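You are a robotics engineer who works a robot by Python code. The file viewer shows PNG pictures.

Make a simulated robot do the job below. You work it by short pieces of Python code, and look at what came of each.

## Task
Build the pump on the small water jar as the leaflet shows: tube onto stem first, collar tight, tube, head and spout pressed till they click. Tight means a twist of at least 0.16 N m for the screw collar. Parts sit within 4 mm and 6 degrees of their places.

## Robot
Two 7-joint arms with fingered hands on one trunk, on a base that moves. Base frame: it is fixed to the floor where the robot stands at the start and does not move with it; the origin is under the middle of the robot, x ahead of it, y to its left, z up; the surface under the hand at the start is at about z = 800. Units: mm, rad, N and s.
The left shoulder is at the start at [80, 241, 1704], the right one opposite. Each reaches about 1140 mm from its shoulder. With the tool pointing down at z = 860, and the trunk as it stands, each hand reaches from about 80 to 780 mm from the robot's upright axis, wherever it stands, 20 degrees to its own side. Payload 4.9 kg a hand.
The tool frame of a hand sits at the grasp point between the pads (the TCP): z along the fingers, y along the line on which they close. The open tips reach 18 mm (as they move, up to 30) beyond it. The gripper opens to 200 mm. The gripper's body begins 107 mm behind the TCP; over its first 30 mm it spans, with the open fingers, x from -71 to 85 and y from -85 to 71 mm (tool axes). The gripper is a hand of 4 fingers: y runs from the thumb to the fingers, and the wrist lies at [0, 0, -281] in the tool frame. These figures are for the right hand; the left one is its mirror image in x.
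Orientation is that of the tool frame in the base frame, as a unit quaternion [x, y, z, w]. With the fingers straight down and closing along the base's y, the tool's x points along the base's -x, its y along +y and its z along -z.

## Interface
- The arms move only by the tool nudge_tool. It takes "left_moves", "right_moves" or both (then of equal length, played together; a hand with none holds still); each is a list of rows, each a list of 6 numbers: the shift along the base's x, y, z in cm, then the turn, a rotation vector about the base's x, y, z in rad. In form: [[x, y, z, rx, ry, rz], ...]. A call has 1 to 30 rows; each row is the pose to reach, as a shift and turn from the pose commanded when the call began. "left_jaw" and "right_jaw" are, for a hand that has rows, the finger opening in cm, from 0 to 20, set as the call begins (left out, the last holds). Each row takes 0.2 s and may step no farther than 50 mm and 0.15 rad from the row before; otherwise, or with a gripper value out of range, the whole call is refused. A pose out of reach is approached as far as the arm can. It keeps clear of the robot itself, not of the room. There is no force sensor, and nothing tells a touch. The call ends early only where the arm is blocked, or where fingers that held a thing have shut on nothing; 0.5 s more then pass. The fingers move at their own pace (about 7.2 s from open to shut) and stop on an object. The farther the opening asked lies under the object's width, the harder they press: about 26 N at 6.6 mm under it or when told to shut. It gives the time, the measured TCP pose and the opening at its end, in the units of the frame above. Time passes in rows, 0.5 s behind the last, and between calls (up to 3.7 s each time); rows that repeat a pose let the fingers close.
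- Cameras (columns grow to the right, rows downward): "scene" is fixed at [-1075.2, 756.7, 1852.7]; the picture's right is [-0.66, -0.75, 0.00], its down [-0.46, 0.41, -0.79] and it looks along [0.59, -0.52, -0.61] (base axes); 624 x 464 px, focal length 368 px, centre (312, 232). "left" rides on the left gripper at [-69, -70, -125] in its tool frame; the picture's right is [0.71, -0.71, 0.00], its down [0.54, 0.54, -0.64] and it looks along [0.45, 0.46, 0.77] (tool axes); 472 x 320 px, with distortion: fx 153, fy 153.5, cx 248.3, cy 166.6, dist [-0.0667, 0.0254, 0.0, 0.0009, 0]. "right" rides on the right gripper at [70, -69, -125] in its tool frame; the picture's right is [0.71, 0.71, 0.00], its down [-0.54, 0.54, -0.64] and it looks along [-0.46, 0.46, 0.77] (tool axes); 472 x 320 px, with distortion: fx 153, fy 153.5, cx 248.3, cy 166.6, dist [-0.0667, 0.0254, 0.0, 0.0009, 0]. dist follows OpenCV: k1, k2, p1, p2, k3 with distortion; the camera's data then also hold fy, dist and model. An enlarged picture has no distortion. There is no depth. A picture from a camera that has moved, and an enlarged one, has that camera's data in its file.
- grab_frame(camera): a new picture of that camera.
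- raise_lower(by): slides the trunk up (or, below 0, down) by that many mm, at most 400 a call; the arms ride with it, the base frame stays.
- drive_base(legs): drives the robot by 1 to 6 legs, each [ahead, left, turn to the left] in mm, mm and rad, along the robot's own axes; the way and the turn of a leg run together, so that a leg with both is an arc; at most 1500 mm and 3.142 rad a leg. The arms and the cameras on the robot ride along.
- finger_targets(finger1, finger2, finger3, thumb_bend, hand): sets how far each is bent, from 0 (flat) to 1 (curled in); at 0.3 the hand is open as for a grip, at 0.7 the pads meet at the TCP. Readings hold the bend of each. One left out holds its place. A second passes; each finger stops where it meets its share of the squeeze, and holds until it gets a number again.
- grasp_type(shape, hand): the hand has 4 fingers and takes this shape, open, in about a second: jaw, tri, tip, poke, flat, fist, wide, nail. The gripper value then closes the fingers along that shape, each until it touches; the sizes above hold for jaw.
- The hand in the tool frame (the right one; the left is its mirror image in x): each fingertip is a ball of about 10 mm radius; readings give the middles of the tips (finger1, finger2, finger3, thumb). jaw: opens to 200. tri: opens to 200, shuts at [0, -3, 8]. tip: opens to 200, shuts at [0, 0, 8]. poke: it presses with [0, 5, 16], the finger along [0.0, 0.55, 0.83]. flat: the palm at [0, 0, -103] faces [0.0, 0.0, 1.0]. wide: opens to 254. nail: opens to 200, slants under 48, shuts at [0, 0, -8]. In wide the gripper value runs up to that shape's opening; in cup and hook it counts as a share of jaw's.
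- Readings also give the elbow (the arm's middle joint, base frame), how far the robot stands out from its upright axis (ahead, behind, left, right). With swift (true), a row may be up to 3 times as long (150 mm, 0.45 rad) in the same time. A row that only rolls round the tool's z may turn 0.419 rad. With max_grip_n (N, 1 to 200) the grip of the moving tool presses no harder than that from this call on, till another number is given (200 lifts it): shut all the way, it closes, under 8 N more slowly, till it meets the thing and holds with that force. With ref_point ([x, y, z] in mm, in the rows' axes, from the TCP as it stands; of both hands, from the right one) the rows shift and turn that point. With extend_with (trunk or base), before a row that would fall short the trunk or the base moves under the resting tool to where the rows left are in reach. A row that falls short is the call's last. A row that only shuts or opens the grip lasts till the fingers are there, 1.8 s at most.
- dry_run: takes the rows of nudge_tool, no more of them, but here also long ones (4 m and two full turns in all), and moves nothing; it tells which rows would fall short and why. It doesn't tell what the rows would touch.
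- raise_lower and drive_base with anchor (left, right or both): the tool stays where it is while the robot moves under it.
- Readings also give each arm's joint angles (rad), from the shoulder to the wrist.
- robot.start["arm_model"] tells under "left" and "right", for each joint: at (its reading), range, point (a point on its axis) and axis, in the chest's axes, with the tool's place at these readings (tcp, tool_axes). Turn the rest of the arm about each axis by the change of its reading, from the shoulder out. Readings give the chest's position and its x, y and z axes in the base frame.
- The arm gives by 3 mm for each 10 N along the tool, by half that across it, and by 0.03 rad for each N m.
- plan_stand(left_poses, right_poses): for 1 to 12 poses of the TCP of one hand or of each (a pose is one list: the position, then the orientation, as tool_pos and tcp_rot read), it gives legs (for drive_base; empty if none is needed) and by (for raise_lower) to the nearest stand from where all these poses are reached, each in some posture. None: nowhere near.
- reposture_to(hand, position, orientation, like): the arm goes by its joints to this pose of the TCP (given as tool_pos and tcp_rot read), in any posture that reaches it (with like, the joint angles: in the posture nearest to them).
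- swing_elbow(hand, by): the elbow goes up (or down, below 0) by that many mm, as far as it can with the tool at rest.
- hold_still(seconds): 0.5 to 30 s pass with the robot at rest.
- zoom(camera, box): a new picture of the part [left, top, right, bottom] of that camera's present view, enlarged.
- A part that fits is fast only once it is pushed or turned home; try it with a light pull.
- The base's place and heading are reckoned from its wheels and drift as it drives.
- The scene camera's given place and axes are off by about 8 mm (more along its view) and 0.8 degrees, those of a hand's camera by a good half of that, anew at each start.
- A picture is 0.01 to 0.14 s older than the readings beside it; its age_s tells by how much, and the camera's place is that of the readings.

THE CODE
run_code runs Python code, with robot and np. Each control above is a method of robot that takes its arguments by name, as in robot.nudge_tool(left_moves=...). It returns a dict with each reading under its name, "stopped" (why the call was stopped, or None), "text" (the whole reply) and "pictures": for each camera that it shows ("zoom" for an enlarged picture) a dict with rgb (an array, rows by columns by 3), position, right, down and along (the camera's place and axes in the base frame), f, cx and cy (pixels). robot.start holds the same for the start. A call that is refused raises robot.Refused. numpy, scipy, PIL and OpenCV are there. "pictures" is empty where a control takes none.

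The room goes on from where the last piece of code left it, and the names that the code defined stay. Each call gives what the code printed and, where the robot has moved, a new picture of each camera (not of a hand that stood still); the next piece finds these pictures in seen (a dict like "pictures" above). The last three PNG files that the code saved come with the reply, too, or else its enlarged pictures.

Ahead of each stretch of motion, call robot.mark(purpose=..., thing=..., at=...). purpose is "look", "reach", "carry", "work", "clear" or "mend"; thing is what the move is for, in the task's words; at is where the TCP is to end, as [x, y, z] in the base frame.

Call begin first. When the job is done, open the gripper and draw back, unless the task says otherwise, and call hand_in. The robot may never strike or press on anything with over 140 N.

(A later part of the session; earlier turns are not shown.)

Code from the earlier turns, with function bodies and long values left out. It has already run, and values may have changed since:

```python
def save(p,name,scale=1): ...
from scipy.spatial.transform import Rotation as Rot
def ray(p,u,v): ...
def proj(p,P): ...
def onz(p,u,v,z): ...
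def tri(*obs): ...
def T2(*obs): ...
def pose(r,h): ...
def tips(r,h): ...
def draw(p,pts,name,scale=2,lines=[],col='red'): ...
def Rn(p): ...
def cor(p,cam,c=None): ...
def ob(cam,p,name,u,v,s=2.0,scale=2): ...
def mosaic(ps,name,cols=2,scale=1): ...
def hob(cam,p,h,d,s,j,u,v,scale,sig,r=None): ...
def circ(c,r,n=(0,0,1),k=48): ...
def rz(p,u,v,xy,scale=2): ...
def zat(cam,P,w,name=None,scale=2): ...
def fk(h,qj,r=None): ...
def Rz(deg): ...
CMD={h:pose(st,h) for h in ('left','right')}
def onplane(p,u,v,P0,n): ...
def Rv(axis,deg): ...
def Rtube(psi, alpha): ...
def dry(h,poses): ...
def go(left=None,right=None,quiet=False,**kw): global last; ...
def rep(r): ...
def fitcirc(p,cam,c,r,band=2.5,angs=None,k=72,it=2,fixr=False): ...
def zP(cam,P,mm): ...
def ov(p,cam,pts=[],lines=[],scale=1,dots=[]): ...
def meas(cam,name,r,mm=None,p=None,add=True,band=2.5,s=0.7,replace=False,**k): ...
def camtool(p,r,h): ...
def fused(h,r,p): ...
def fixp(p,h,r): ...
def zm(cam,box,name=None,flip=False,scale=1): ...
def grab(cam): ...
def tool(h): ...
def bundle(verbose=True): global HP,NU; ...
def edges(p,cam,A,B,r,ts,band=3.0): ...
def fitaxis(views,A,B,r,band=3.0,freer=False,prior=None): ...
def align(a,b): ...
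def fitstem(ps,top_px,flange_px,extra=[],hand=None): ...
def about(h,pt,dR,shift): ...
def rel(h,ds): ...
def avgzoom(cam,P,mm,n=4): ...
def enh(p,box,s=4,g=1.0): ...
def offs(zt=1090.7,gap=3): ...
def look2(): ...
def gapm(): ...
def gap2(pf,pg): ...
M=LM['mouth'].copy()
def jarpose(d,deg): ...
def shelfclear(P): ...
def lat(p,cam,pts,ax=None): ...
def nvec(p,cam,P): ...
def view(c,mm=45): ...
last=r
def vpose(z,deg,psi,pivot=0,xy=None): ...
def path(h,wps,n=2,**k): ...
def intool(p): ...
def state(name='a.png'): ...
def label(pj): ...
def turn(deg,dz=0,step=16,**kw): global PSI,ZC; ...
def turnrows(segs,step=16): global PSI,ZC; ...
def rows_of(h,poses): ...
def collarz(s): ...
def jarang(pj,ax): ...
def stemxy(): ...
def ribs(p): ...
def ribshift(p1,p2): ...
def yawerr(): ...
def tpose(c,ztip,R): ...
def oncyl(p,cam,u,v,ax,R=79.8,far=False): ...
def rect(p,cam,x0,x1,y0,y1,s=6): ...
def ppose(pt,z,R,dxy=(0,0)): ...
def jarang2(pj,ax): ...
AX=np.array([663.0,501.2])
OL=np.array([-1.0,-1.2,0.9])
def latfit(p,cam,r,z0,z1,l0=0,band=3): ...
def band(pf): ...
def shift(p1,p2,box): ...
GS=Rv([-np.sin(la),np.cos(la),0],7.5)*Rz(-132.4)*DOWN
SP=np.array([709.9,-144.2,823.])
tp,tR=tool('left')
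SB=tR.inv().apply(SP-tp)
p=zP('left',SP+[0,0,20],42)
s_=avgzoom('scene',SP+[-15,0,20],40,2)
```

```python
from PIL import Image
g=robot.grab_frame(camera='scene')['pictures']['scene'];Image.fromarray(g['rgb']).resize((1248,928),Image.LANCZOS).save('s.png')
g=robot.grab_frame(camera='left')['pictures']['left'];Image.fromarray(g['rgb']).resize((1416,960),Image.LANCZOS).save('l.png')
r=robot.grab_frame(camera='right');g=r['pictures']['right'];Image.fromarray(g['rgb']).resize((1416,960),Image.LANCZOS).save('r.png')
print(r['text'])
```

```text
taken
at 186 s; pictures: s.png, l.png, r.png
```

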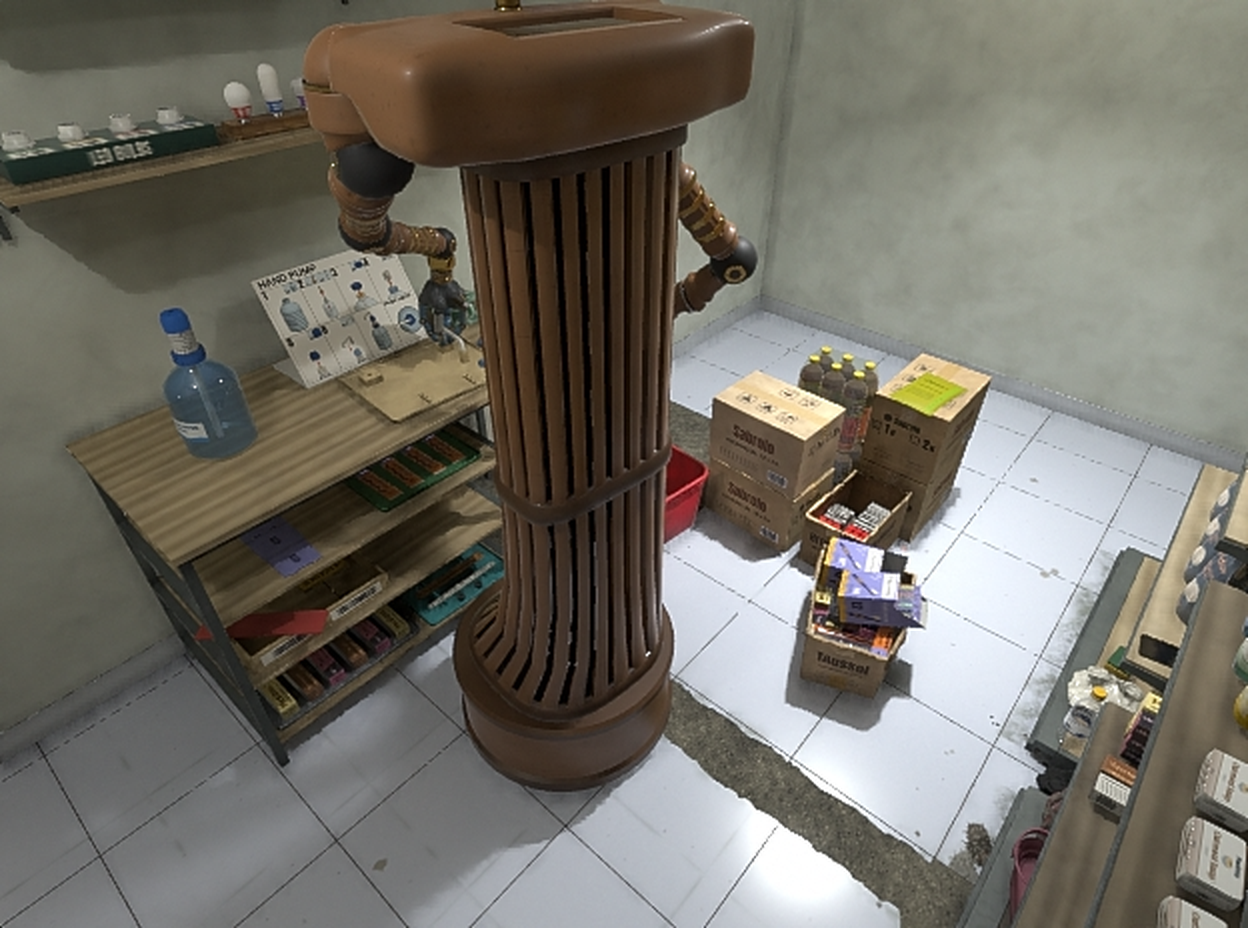

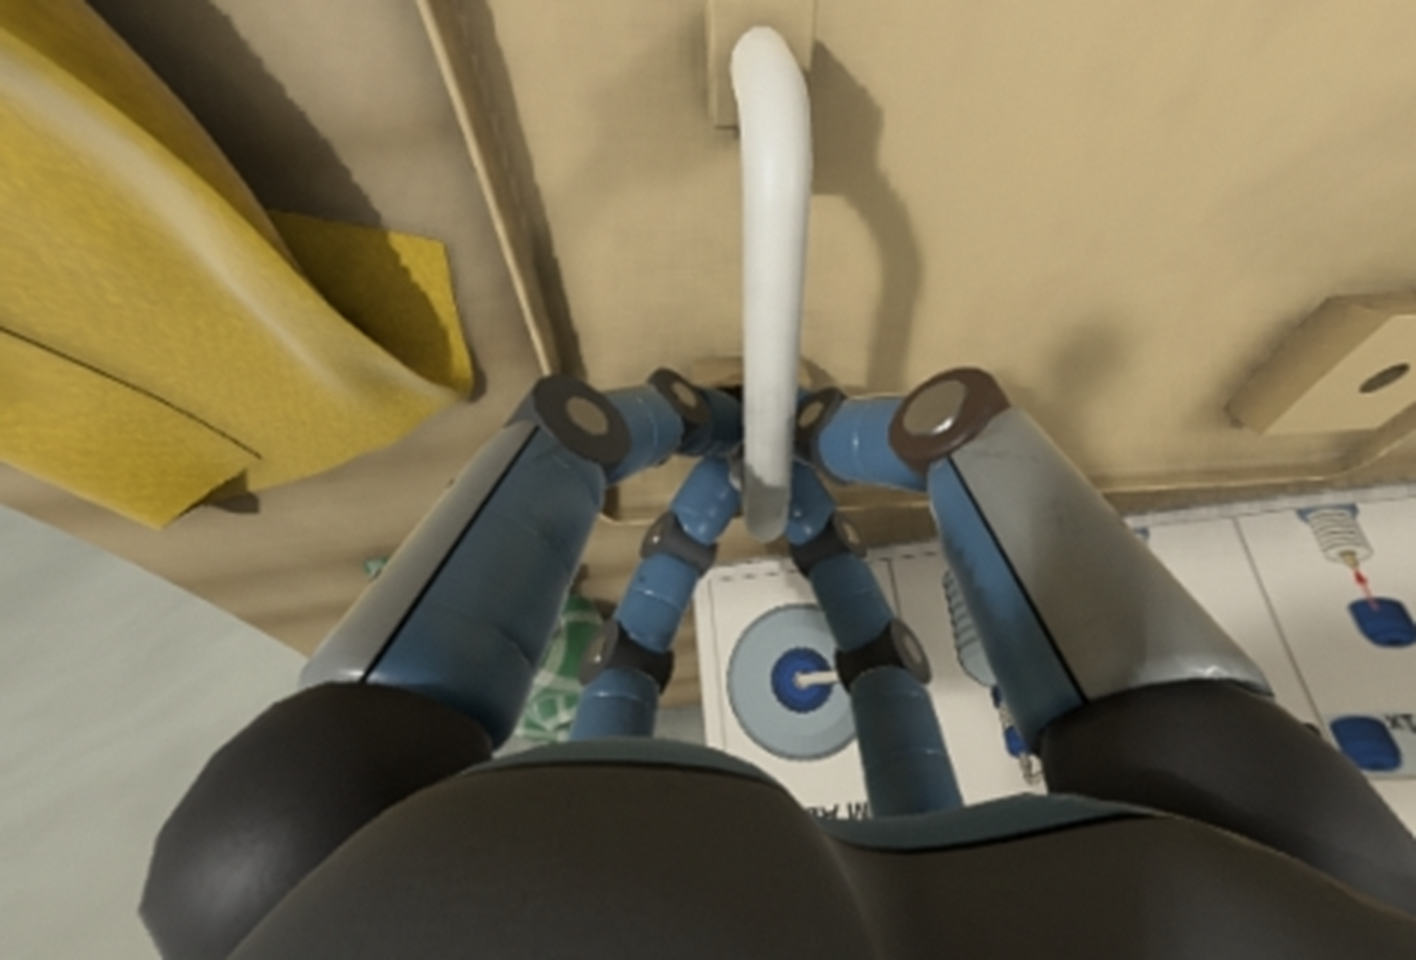

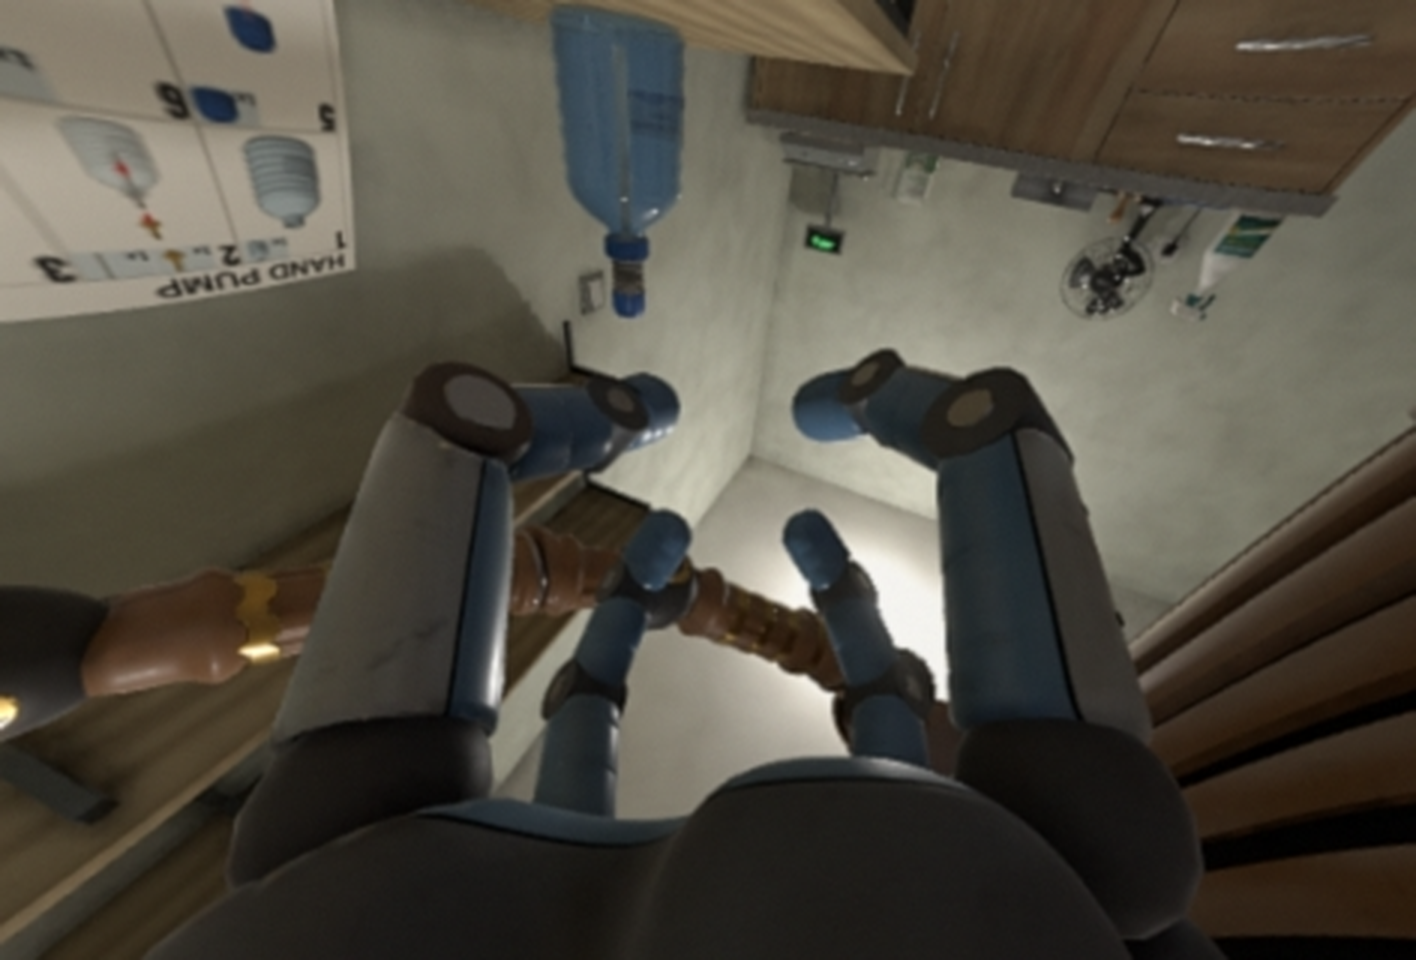

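```python
RS=Rz(-75)*GS
p0,R0=CMD['left']
AX=np.array([662.8,500.2])
end=ppose(SB,1180,RS)
print(end[0])
pl=np.array([709.6,-145.3,0])
W=[(pl+[0,0,868],R0),(pl+[0,0,895],R0),((660,-70,1020),Rz(-14)*GS),((605,190,1170),Rz(-48)*GS),((628,420,1208),Rz(-71)*GS),end]
P=path('left',W,26)
print(len(P));print(shelfclear(P));print(dry('left',P))
for p,R in P: print(p.round(0), (p+R.apply(SB)).round(0))
print(shelfclear([ppose(SB,z,RS) for z in (1180,1160,1149,1140,1190,1200,1220)]))
```

```text
[ 661.69  501.89 1202.11]
26
[254, 245, 230, 209, 186, 165, 149, 139, 132, 129, 129, 132, 135, 127, 117, 106, 93, 81, 69, 58, 51, 43, 33, 25, 21, 20]
every row is in reach
[ 710. -145.  847.] [ 711. -143.  824.]
[ 710. -145.  857.] [ 711. -143.  834.]
[ 710. -145.  874.] [ 711. -143.  851.]
[ 710. -145.  896.] [ 711. -143.  873.]
[ 706. -140.  923.] [ 707. -138.  900.]
[ 693. -125.  955.] [ 695. -123.  932.]
[676. -99. 989.] [677. -97. 966.]
[ 661.  -71. 1019.] [662. -70. 996.]
[ 650.  -43. 1045.] [ 652.  -42. 1022.]
[ 639.  -11. 1071.] [ 641.  -10. 1048.]
[ 629.   25. 1096.] [ 631.   26. 1073.]
[ 620.   63. 1118.] [ 622.   64. 1095.]
[ 613.  102. 1138.] [ 615.  103. 1115.]
[ 607.  143. 1155.] [ 609.  143. 1132.]
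[ 605.  182. 1168.] [ 607.  183. 1145.]
[ 606.  222. 1178.] [ 608.  223. 1155.]
[ 608.  264. 1188.] [ 610.  264. 1165.]
[ 612.  307. 1197.] [ 614.  307. 1173.]
[ 617.  350. 1203.] [ 619.  350. 1180.]
[ 623.  392. 1207.] [ 625.  391. 1184.]
[ 629.  426. 1208.] [ 631.  426. 1185.]
[ 638.  454. 1207.] [ 641.  453. 1184.]
[ 648.  475. 1205.] [ 650.  475. 1182.]
[ 656.  490. 1204.] [ 658.  489. 1181.]
[ 660.  499. 1203.] [ 662.  498. 1180.]
[ 662.  502. 1202.] [ 664.  501. 1179.]
[20, 32, 32, 32, 15, 10, 2]
at 186 s; pictures: scene
```

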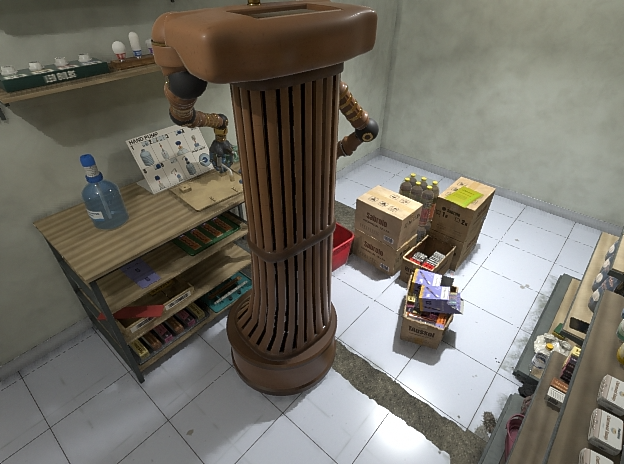

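```python
robot.mark(purpose='carry',thing='spout',at=[float(x) for x in end[0]])
r=go(left=[(pl+[0,0,z],R0) for z in (849,858,872,890)])
p,R=tool('left');c=p+R.apply(SB)
pe=avgzoom('scene',c+[-30,0,0],90,3);save(pe,'a.png',2)
print(c)
```

```text
left [ 708.1 -145.7  889.1] err [-1.5 -0.4 -0.9] [-0.42 -0.1  -0.25] open 14.9 [[-16.7, 0.7, 7.2], [0.4, 15.0, 6.6], [15.1, -0.4, 7.2], [0.3, -16.2, 7.1]] q [-0.12, 1.063, -1.583, 0.887, 1.04, -1.285, 0.372]
right [322.3 -62.7 964.9] err [-0.7 -3.7 -0.1] [-0.1  -0.06 -0.05] open 59.8 [[40.7, 0.0, 7.6], [-0.4, 39.1, 7.4], [-39.8, -0.3, 7.6], [0.5, -40.9, 7.7]] q [-1.124, -0.819, 0.417, 1.778, 2.55, -0.836, 3.009]
t 187.0 chest [4.5, -2.0, 1534.4] [-3.9, -4.7, 0.0]
[ 709.51 -144.32  866.81]
at 187 s; pictures: scene, left, a.png
```

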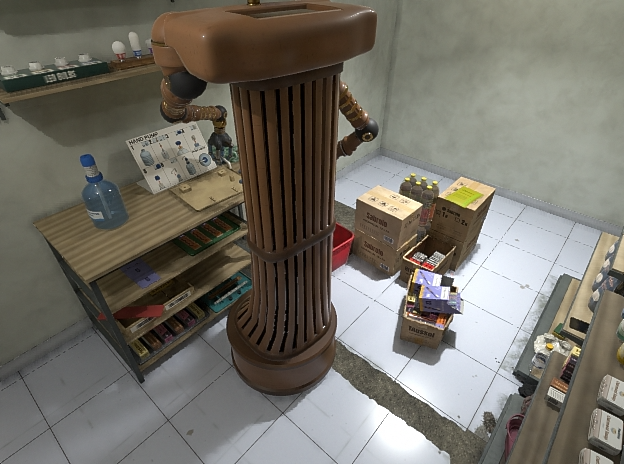

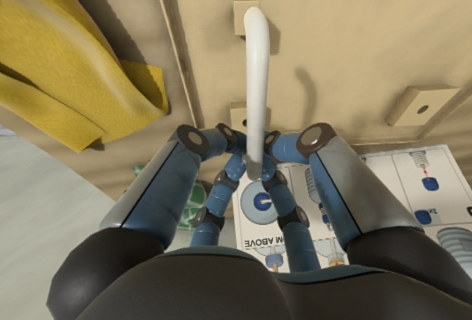

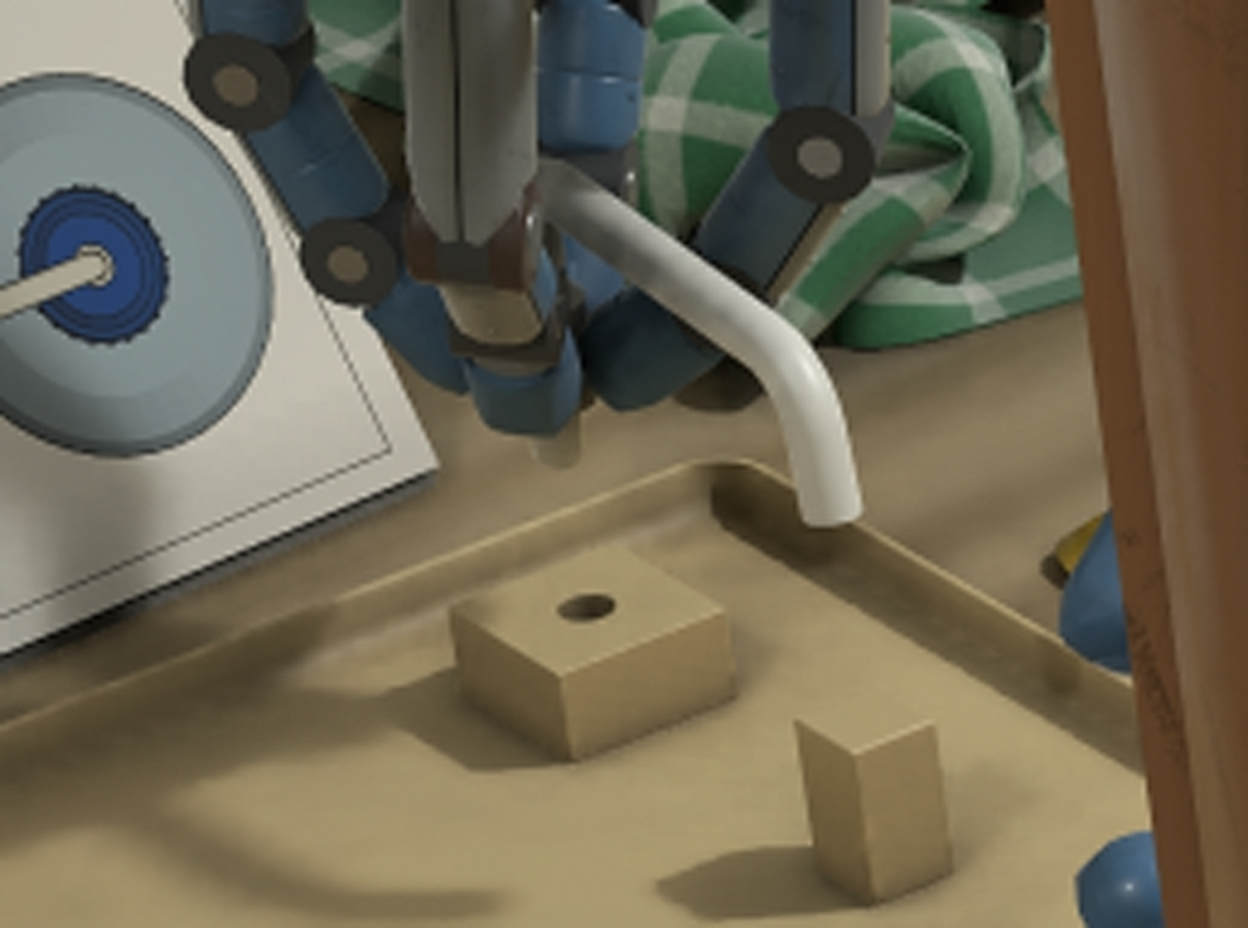

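```python
print(lat(pe,'scene',[(531,452),(581,452)],ax=c), lat(pe,'scene',[(556,607),(616,607)],ax=c))
pe2=avgzoom('scene',c+[0,0,-10],45,4);save(pe2,'b.png',2)
g=robot.grab_frame(camera='left')['pictures']['left'];Image.fromarray(g['rgb']).resize((1416,960),Image.LANCZOS).save('l.png')
```

```text
(np.float64(0.0), np.float64(4.8), np.float64(858.5)) (np.float64(0.9), np.float64(5.8), np.float64(823.8))
at 187 s; pictures: b.png, l.png
```

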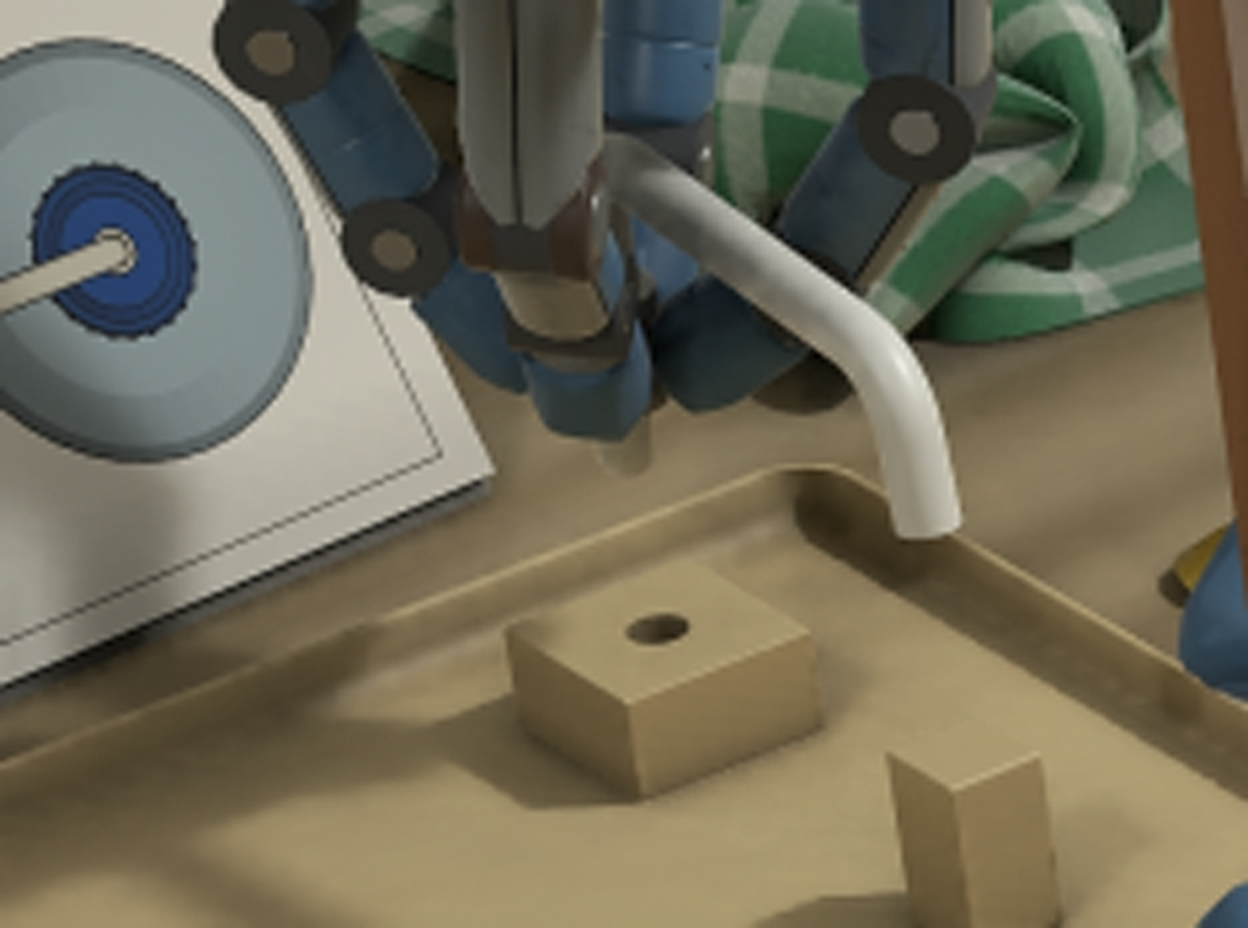

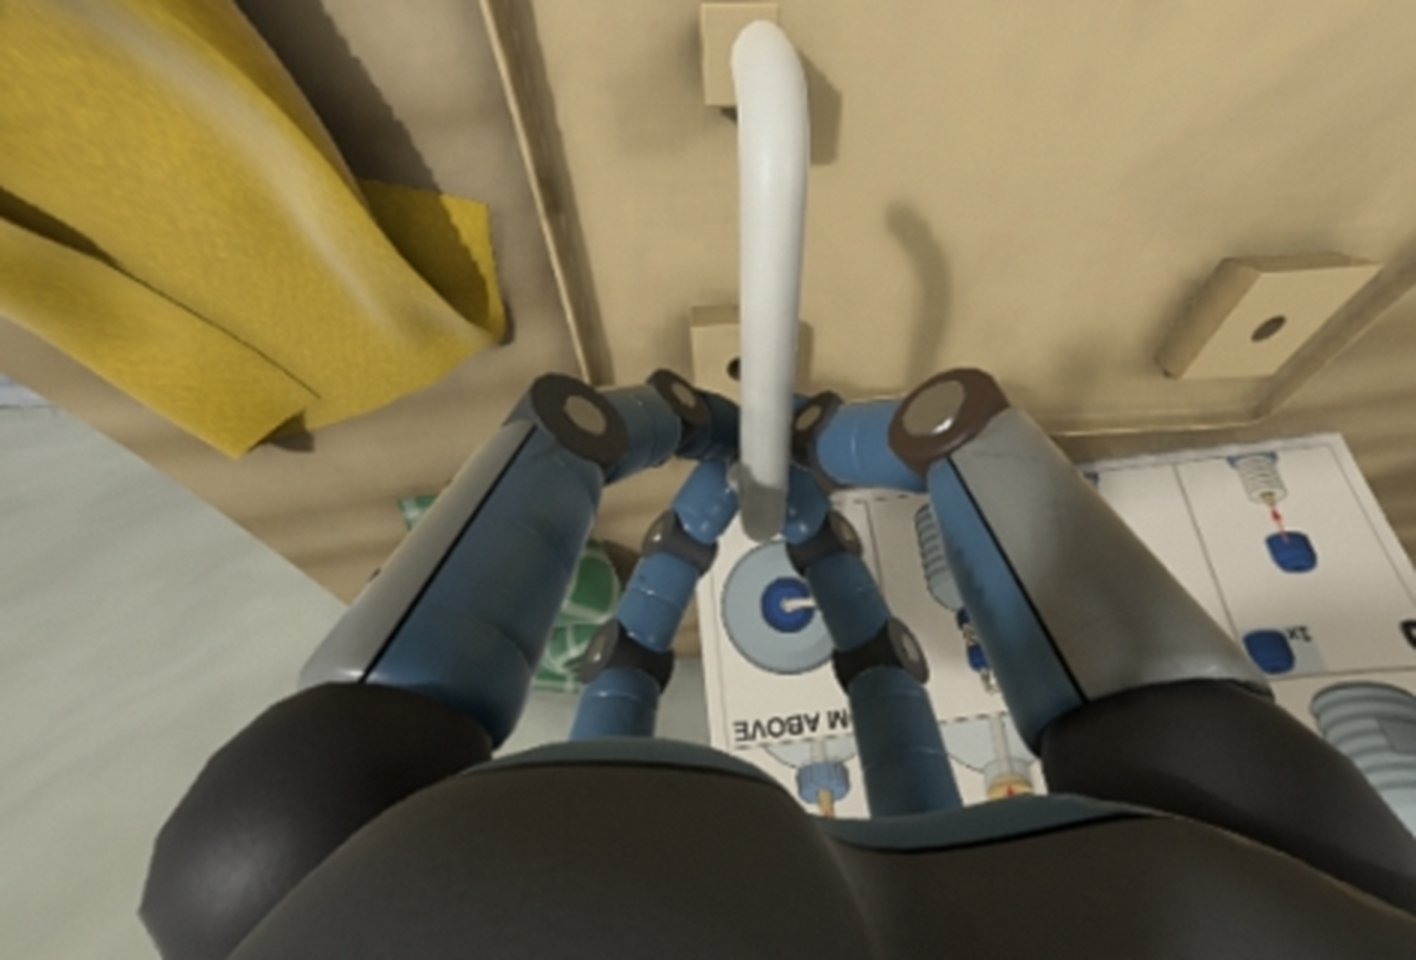

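```python
PT=R.inv().apply(np.r_[c[:2],858.0]-p);print(PT)
end=ppose(PT,1160,RS)
W=[((690,-120,955),Rz(-5)*GS),((655,-55,1035),Rz(-16)*GS),((608,190,1165),Rz(-48)*GS),((630,420,1203),Rz(-71)*GS),end]
P=path('left',W,24)
print(len(P),shelfclear(P),dry('left',P))
robot.mark(purpose='carry',thing='spout',at=[float(x) for x in end[0]])
r=go(left=P)
p,R=tool('left');c=p+R.apply(PT);print(c)
pe,pf=view(np.r_[AX,1160])
```

```text
[-2.03 -0.56 31.82]
24 [212, 203, 190, 174, 158, 143, 134, 129, 127, 129, 131, 132, 123, 112, 99, 87, 74, 63, 55, 47, 37, 31, 28, 27] every row is in reach
left [ 659.4  503.4 1193. ] err [-2.23  1.54  2.08] [0.02 0.08 0.05] open 15.0 [[-16.7, 0.7, 7.2], [0.4, 15.0, 6.6], [15.1, -0.4, 7.2], [0.3, -16.2, 7.1]] q [1.311, 1.48, -1.627, 1.756, 1.473, -1.401, -1.599]
right [322.4 -60.3 964.3] err [-0.6 -1.3 -0.7] [-0.25 -0.04 -0.12] open 59.8 [[40.7, 0.0, 7.6], [-0.4, 39.1, 7.4], [-39.8, -0.3, 7.6], [0.5, -40.9, 7.7]] q [-1.124, -0.817, 0.421, 1.773, 2.55, -0.841, 3.009]
t 192.2 chest [3.2, 0.9, 1535.5] [-3.9, -4.7, 0.0]
[ 661.23  502.44 1161.3 ]
at 192 s; pictures: scene, left, a.png, b.png
```

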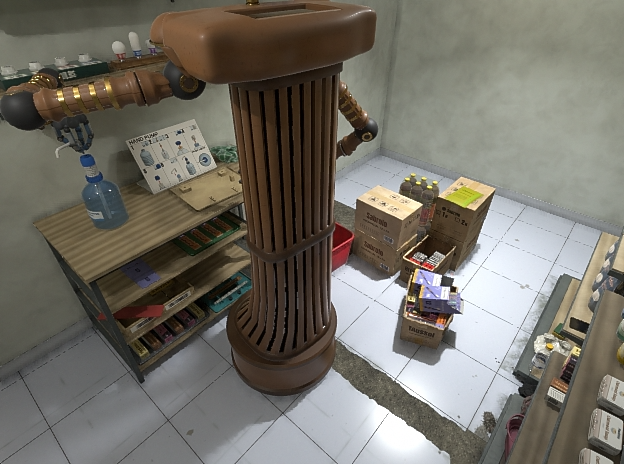

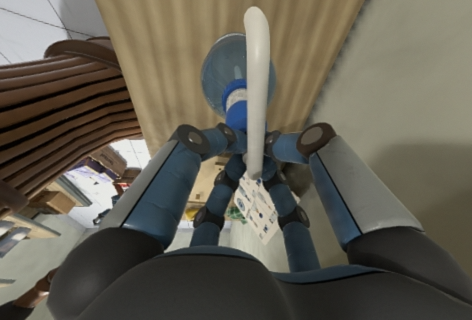

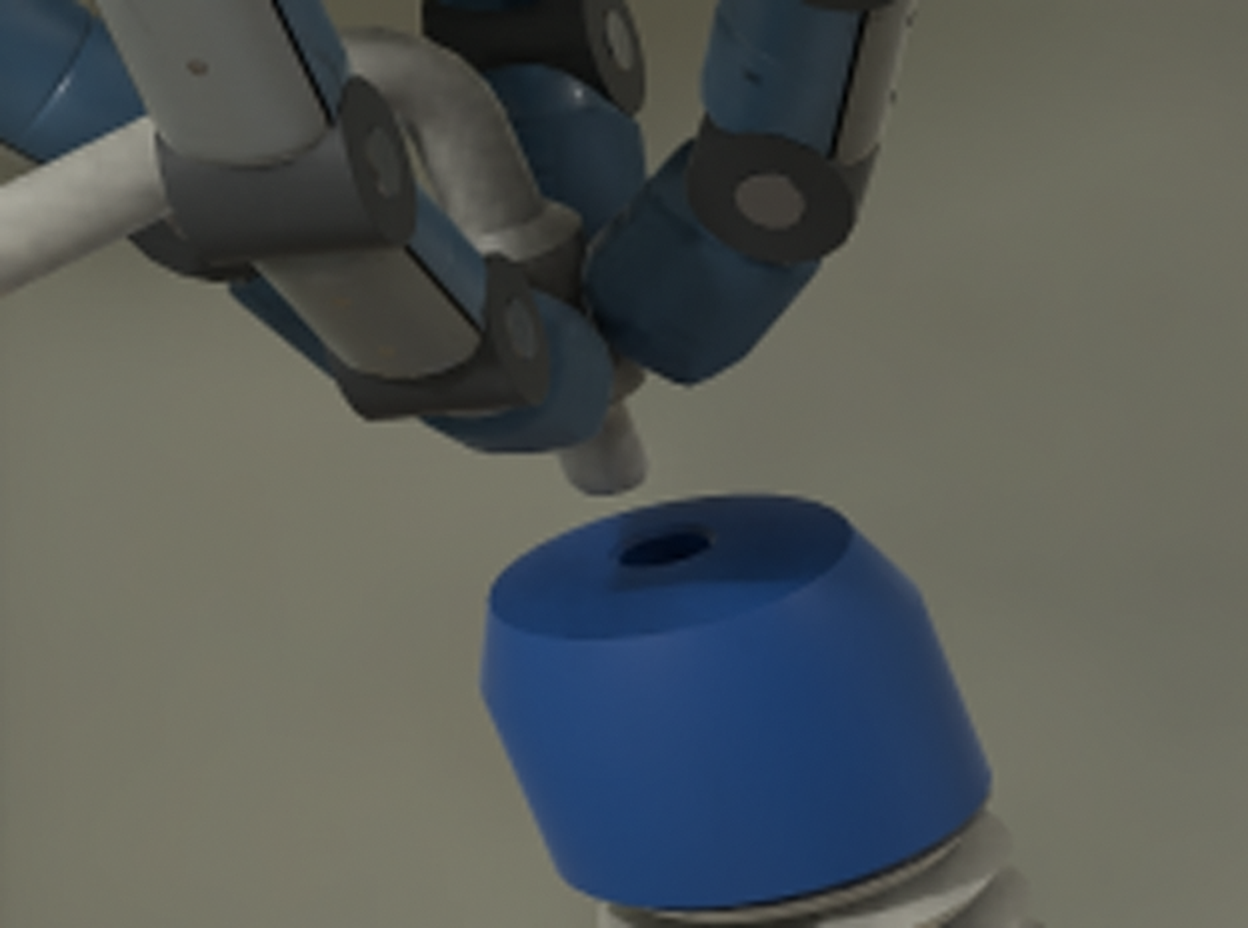

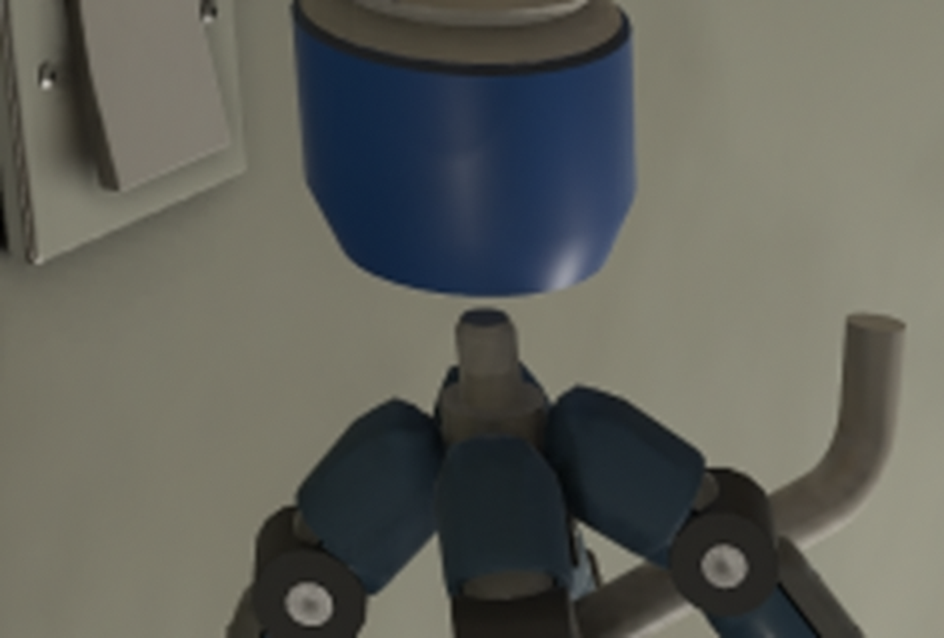

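```python
print([ (k,v) for k,v in last.items() if 'elbow' in k])
print('scene pin',lat(pe,'scene',[(563,476),(648,463)]),'hole',lat(pe,'scene',[(619,558),(711,539)]),'headtop',lat(pe,'scene',[(490,603),(853,530)]))
print('scene head fit',latfit(pe,'scene',26,1112,1135,2))
print('right pin',lat(pf,'right',[(455,332),(517,329)]),lat(pf,'right',[(461,395),(523,391)]),'head',lat(pf,'right',[(305,178),(637,182)]),lat(pf,'right',[(293,20),(633,30)]))
print('right head fit',latfit(pf,'right',26,1112,1135,0), 'pin fit',latfit(pf,'right',5,1163,1169,-1.5,2))
print('nozzle',lat(pf,'right',[(846,322),(907,326)]))
pe3=avgzoom('scene',c+[-15,45,25],80,3);pf3=avgzoom('right',c+[-15,45,25],80,3);save(pe3,'c.png',2);save(pf3,'d.png',2)
```

```text
[('left_elbow', [238.3, 661.1, 1492.3]), ('right_elbow', [-34.8, -519.9, 1201.1])]
scene pin (np.float64(-0.6), np.float64(5.0), np.float64(1160.5)) hole (np.float64(2.45), np.float64(5.55), np.float64(1148.2)) headtop (np.float64(2.5), np.float64(21.9), np.float64(1145.7))
scene head fit (np.float64(2.42), np.float64(26.84), np.float64(-0.3))
right pin (np.float64(-0.1), np.float64(5.2), np.float64(1161.2)) (np.float64(-0.55), np.float64(5.25), np.float64(1172.0)) head (np.float64(0.9), np.float64(27.1), np.float64(1135.6)) (np.float64(0.9), np.float64(27.1), np.float64(1110.6))
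right head fit (np.float64(1.09), np.float64(26.97), np.float64(-0.0)) pin fit (np.float64(-0.23), np.float64(5.21), np.float64(-4.4))
nozzle (np.float64(-66.3), np.float64(5.2), np.float64(1155.2))
at 192 s; pictures: c.png, d.png
```

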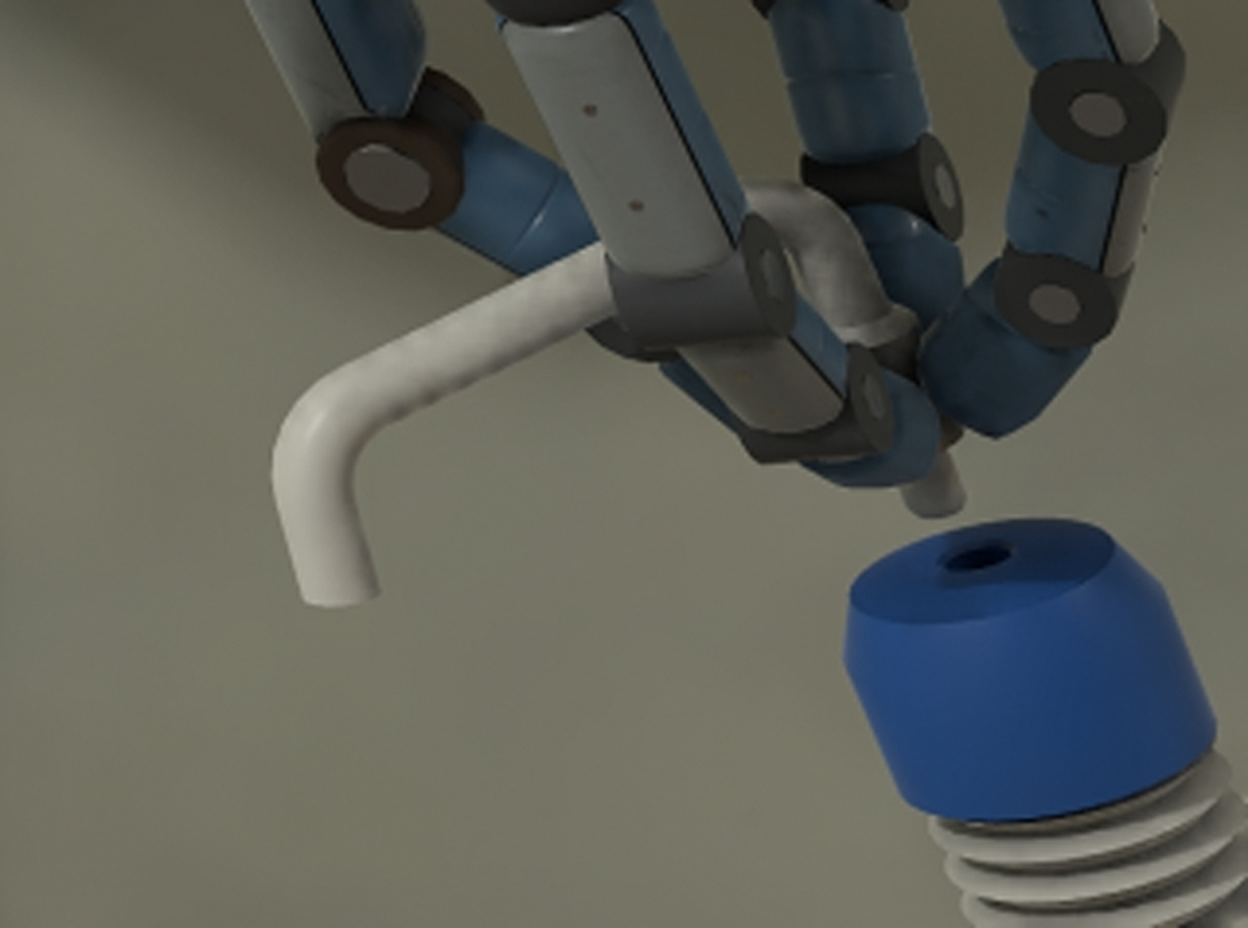

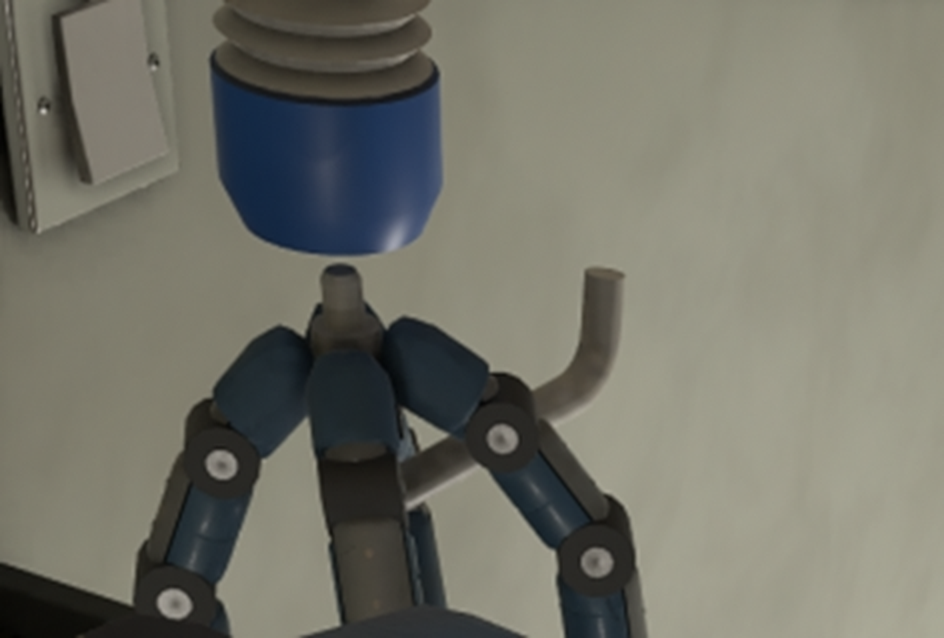

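```python
print('sleeve top',lat(pe,'scene',[(476,245),(581,220)]),'riser',lat(pe,'scene',[(452,205),(533,180)]), 'sleeve bottom right edge',lat(pe,'scene',[(645,378),(645,378)]),lat(pe,'scene',[(582,222),(582,222)]))
print('right sleeve',lat(pf,'right',[(440,410),(548,404)]))
qe,qf=cor(pe3,'scene'),cor(pf3,'right')
NZ,e=tri((qe,341/2,597/2),(qf,604/2,273/2));PN,e2=tri((qe,938/2,506/2),(qf,340/2,270/2));print(NZ,e,PN,e2)
d=NZ-PN;print(d,np.hypot(*d[:2]),np.degrees(np.arctan2(d[1],d[0])))
A,B,rr,res,ims=fitaxis([(pe3,'scene',np.linspace(2,14,10)),(pf3,'right',np.linspace(2,14,10))],NZ,NZ+[0,0,14],6,freer=True)
print(A,B,rr,res,np.degrees((B-A)[:2]/14))
print(jarang2(avgzoom('scene',[662,502,900],100,3),AX))
```

```text
sleeve top (np.float64(1.5), np.float64(6.3), np.float64(1193.8)) riser (np.float64(-0.7), np.float64(5.0), np.float64(1200.0)) sleeve bottom right edge (np.float64(7.9), np.float64(0.0), np.float64(1171.5)) (np.float64(7.8), np.float64(0.0), np.float64(1193.7))
right sleeve (np.float64(-0.8), np.float64(9.2), np.float64(1174.4))
[ 632.22  599.11 1184.05] [0.5, 0.5] [ 663.01  503.09 1159.36] [0.0, 0.0]
[-30.79  96.02  24.69] 100.8377318093651 107.77913703862639
[ 632.34  598.96 1184.03] [ 632.35  597.21 1198.06] 5.561814245629815 0.11165461895789885 [ 0.07 -7.19]
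152.7
at 192 s; pictures: 1205_zoom.png, 1207_zoom.png, 1209_zoom.png
```

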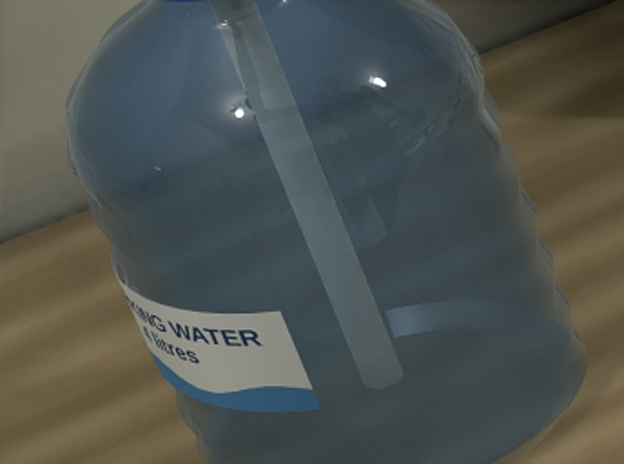

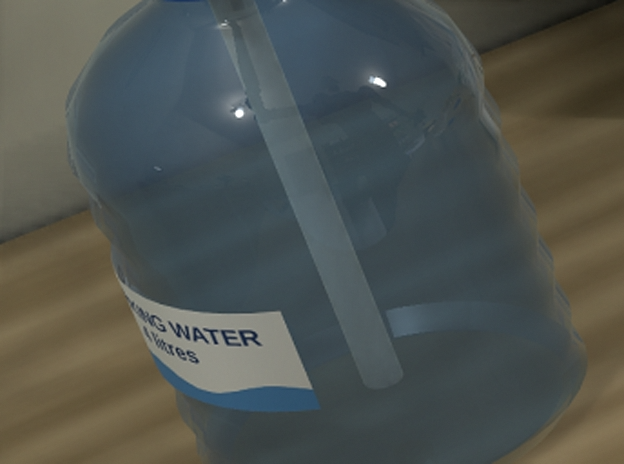

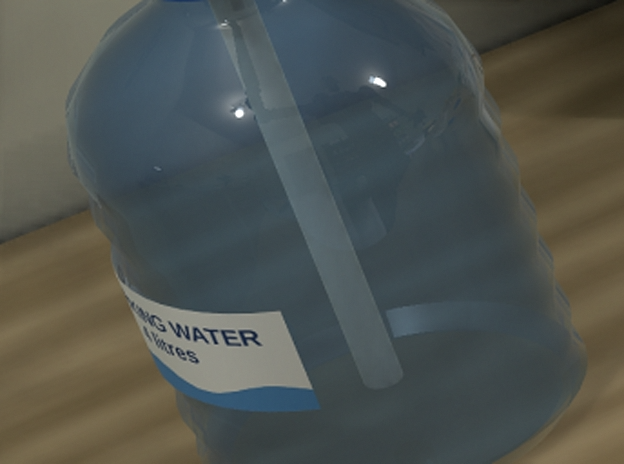

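```python
N=np.array([nvec(pe,'scene',M),nvec(pf,'right',M)]);dxy=np.linalg.solve(N,[2.45+0.75,1.0+0.1]);print(dxy)
p0,R0=CMD['left'];tip0=p0+R0.apply(PT)
R1=Rot.from_rotvec(np.radians([0.2,2.1,0.2]))*R0
tgt=(tip0+np.r_[dxy,-8.5]-R1.apply(PT),R1)
P=path('left',[tgt],3);print(shelfclear(P),shelfclear([(tgt[0]-[0,0,k],R1) for k in (10,20)]))
assert min(shelfclear(P))>15
robot.mark(purpose='carry',thing='spout',at=[float(x) for x in tgt[0]])
r=go(left=P)
p,R=tool('left');c=p+R.apply(PT);print(c)
pe,pf=view(np.r_[AX,1155])
```

```text
[-0.45 -3.17]
[27, 25, 23] [23, 23]
left [ 661.1  496.8 1183. ] err [-1.25 -1.78  0.52] [-0.    0.18 -0.07] open 15.0 [[-16.7, 0.7, 7.2], [0.4, 15.0, 6.6], [15.1, -0.4, 7.2], [0.3, -16.2, 7.1]] q [1.278, 1.475, -1.637, 1.726, 1.482, -1.424, -1.593]
right [322.5 -60.3 964.4] err [-0.5 -1.3 -0.6] [-0.25 -0.04 -0.12] open 59.8 [[40.7, 0.0, 7.6], [-0.4, 39.1, 7.4], [-39.8, -0.3, 7.6], [0.5, -40.9, 7.7]] q [-1.124, -0.817, 0.421, 1.775, 2.55, -0.841, 3.009]
t 194.0 chest [3.4, 0.8, 1535.5] [-3.9, -4.7, 0.0]
[ 662.54  496.6  1151.6 ]
at 194 s; pictures: scene, left, a.png, b.png
```

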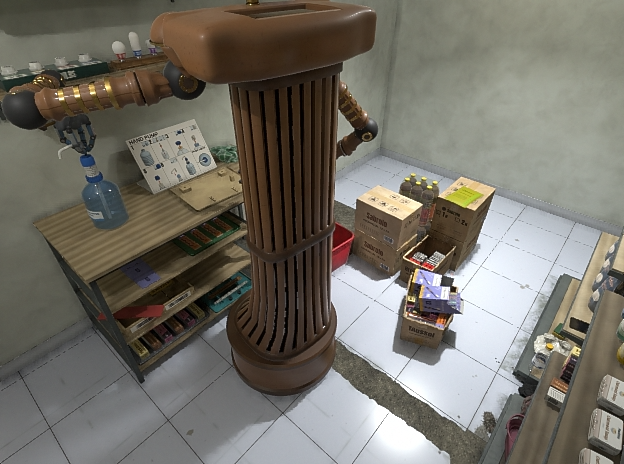

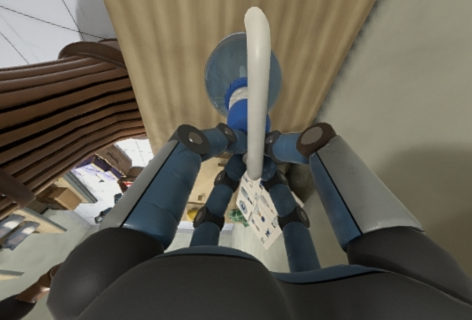

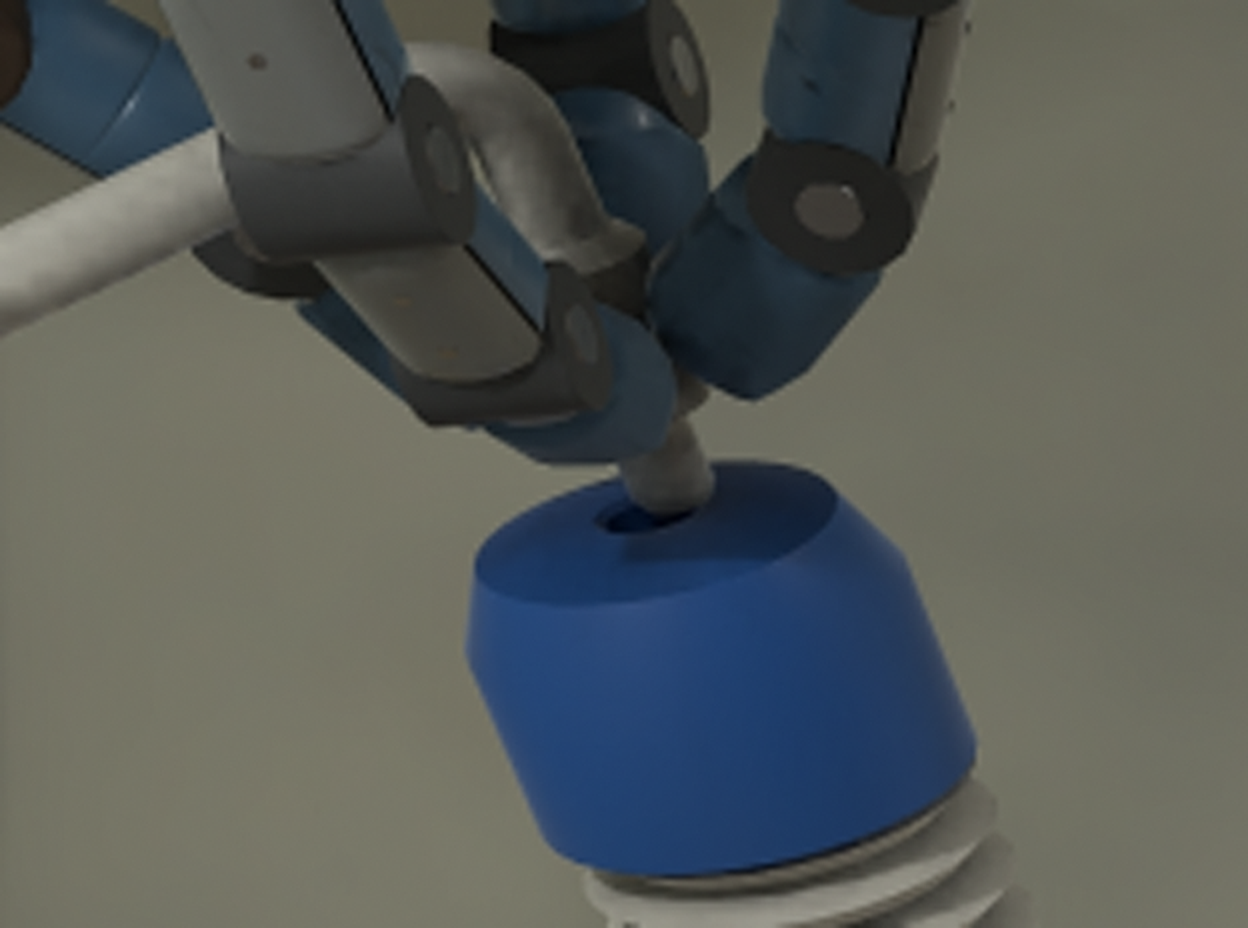

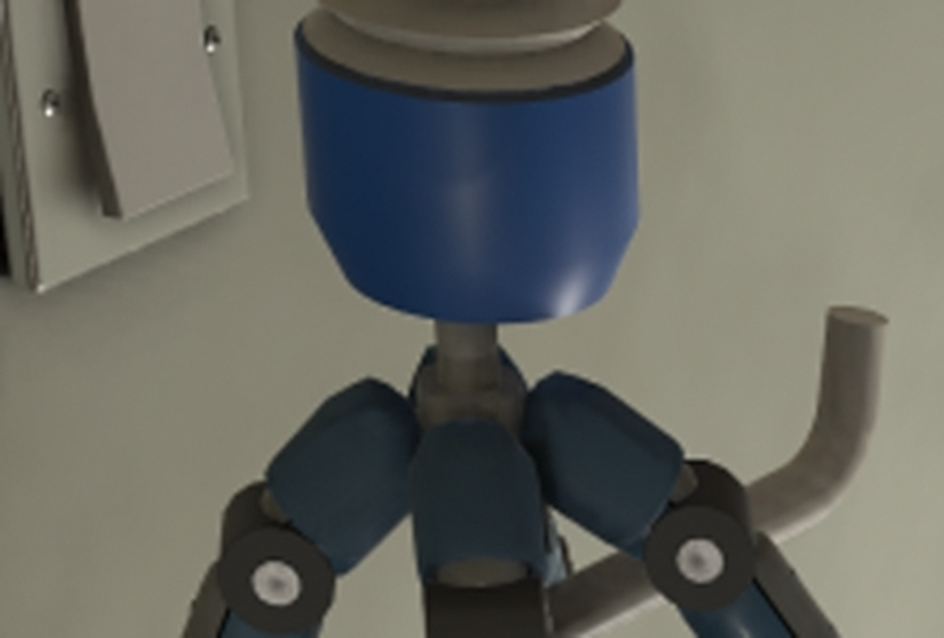

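```python
print('scene pin',lat(pe,'scene',[(628,496),(714,480)]),'hole',lat(pe,'scene',[(604,524),(696,505)]),'sleeve edge',lat(pe,'scene',[(709,392),(709,392)]),lat(pe,'scene',[(646,236),(646,236)]))
print('scene head fit',latfit(pe,'scene',26,1112,1135,2))
print('right pin',lat(pf,'right',[(435,330),(498,328)]),'sleeve',lat(pf,'right',[(416,398),(526,394)]))
print('right head fit',latfit(pf,'right',26,1112,1135,0))
p,R=tool('left');print(p,p+R.apply(PT))
pe,pf=view(np.r_[AX,1155])
```

```text
scene pin (np.float64(5.95), np.float64(5.15), np.float64(1151.2)) hole (np.float64(2.4), np.float64(5.6), np.float64(1148.3)) sleeve edge (np.float64(14.5), np.float64(0.0), np.float64(1163.0)) (np.float64(14.4), np.float64(0.0), np.float64(1185.4))
scene head fit (np.float64(2.44), np.float64(26.82), np.float64(-0.3))
right pin (np.float64(3.45), np.float64(5.25), np.float64(1156.4)) sleeve (np.float64(3.25), np.float64(9.25), np.float64(1167.8))
right head fit (np.float64(1.09), np.float64(26.97), np.float64(-0.2))
[ 661.64  496.98 1183.48] [ 662.54  496.6  1151.6 ]
at 194 s; pictures: a.png, b.png
```

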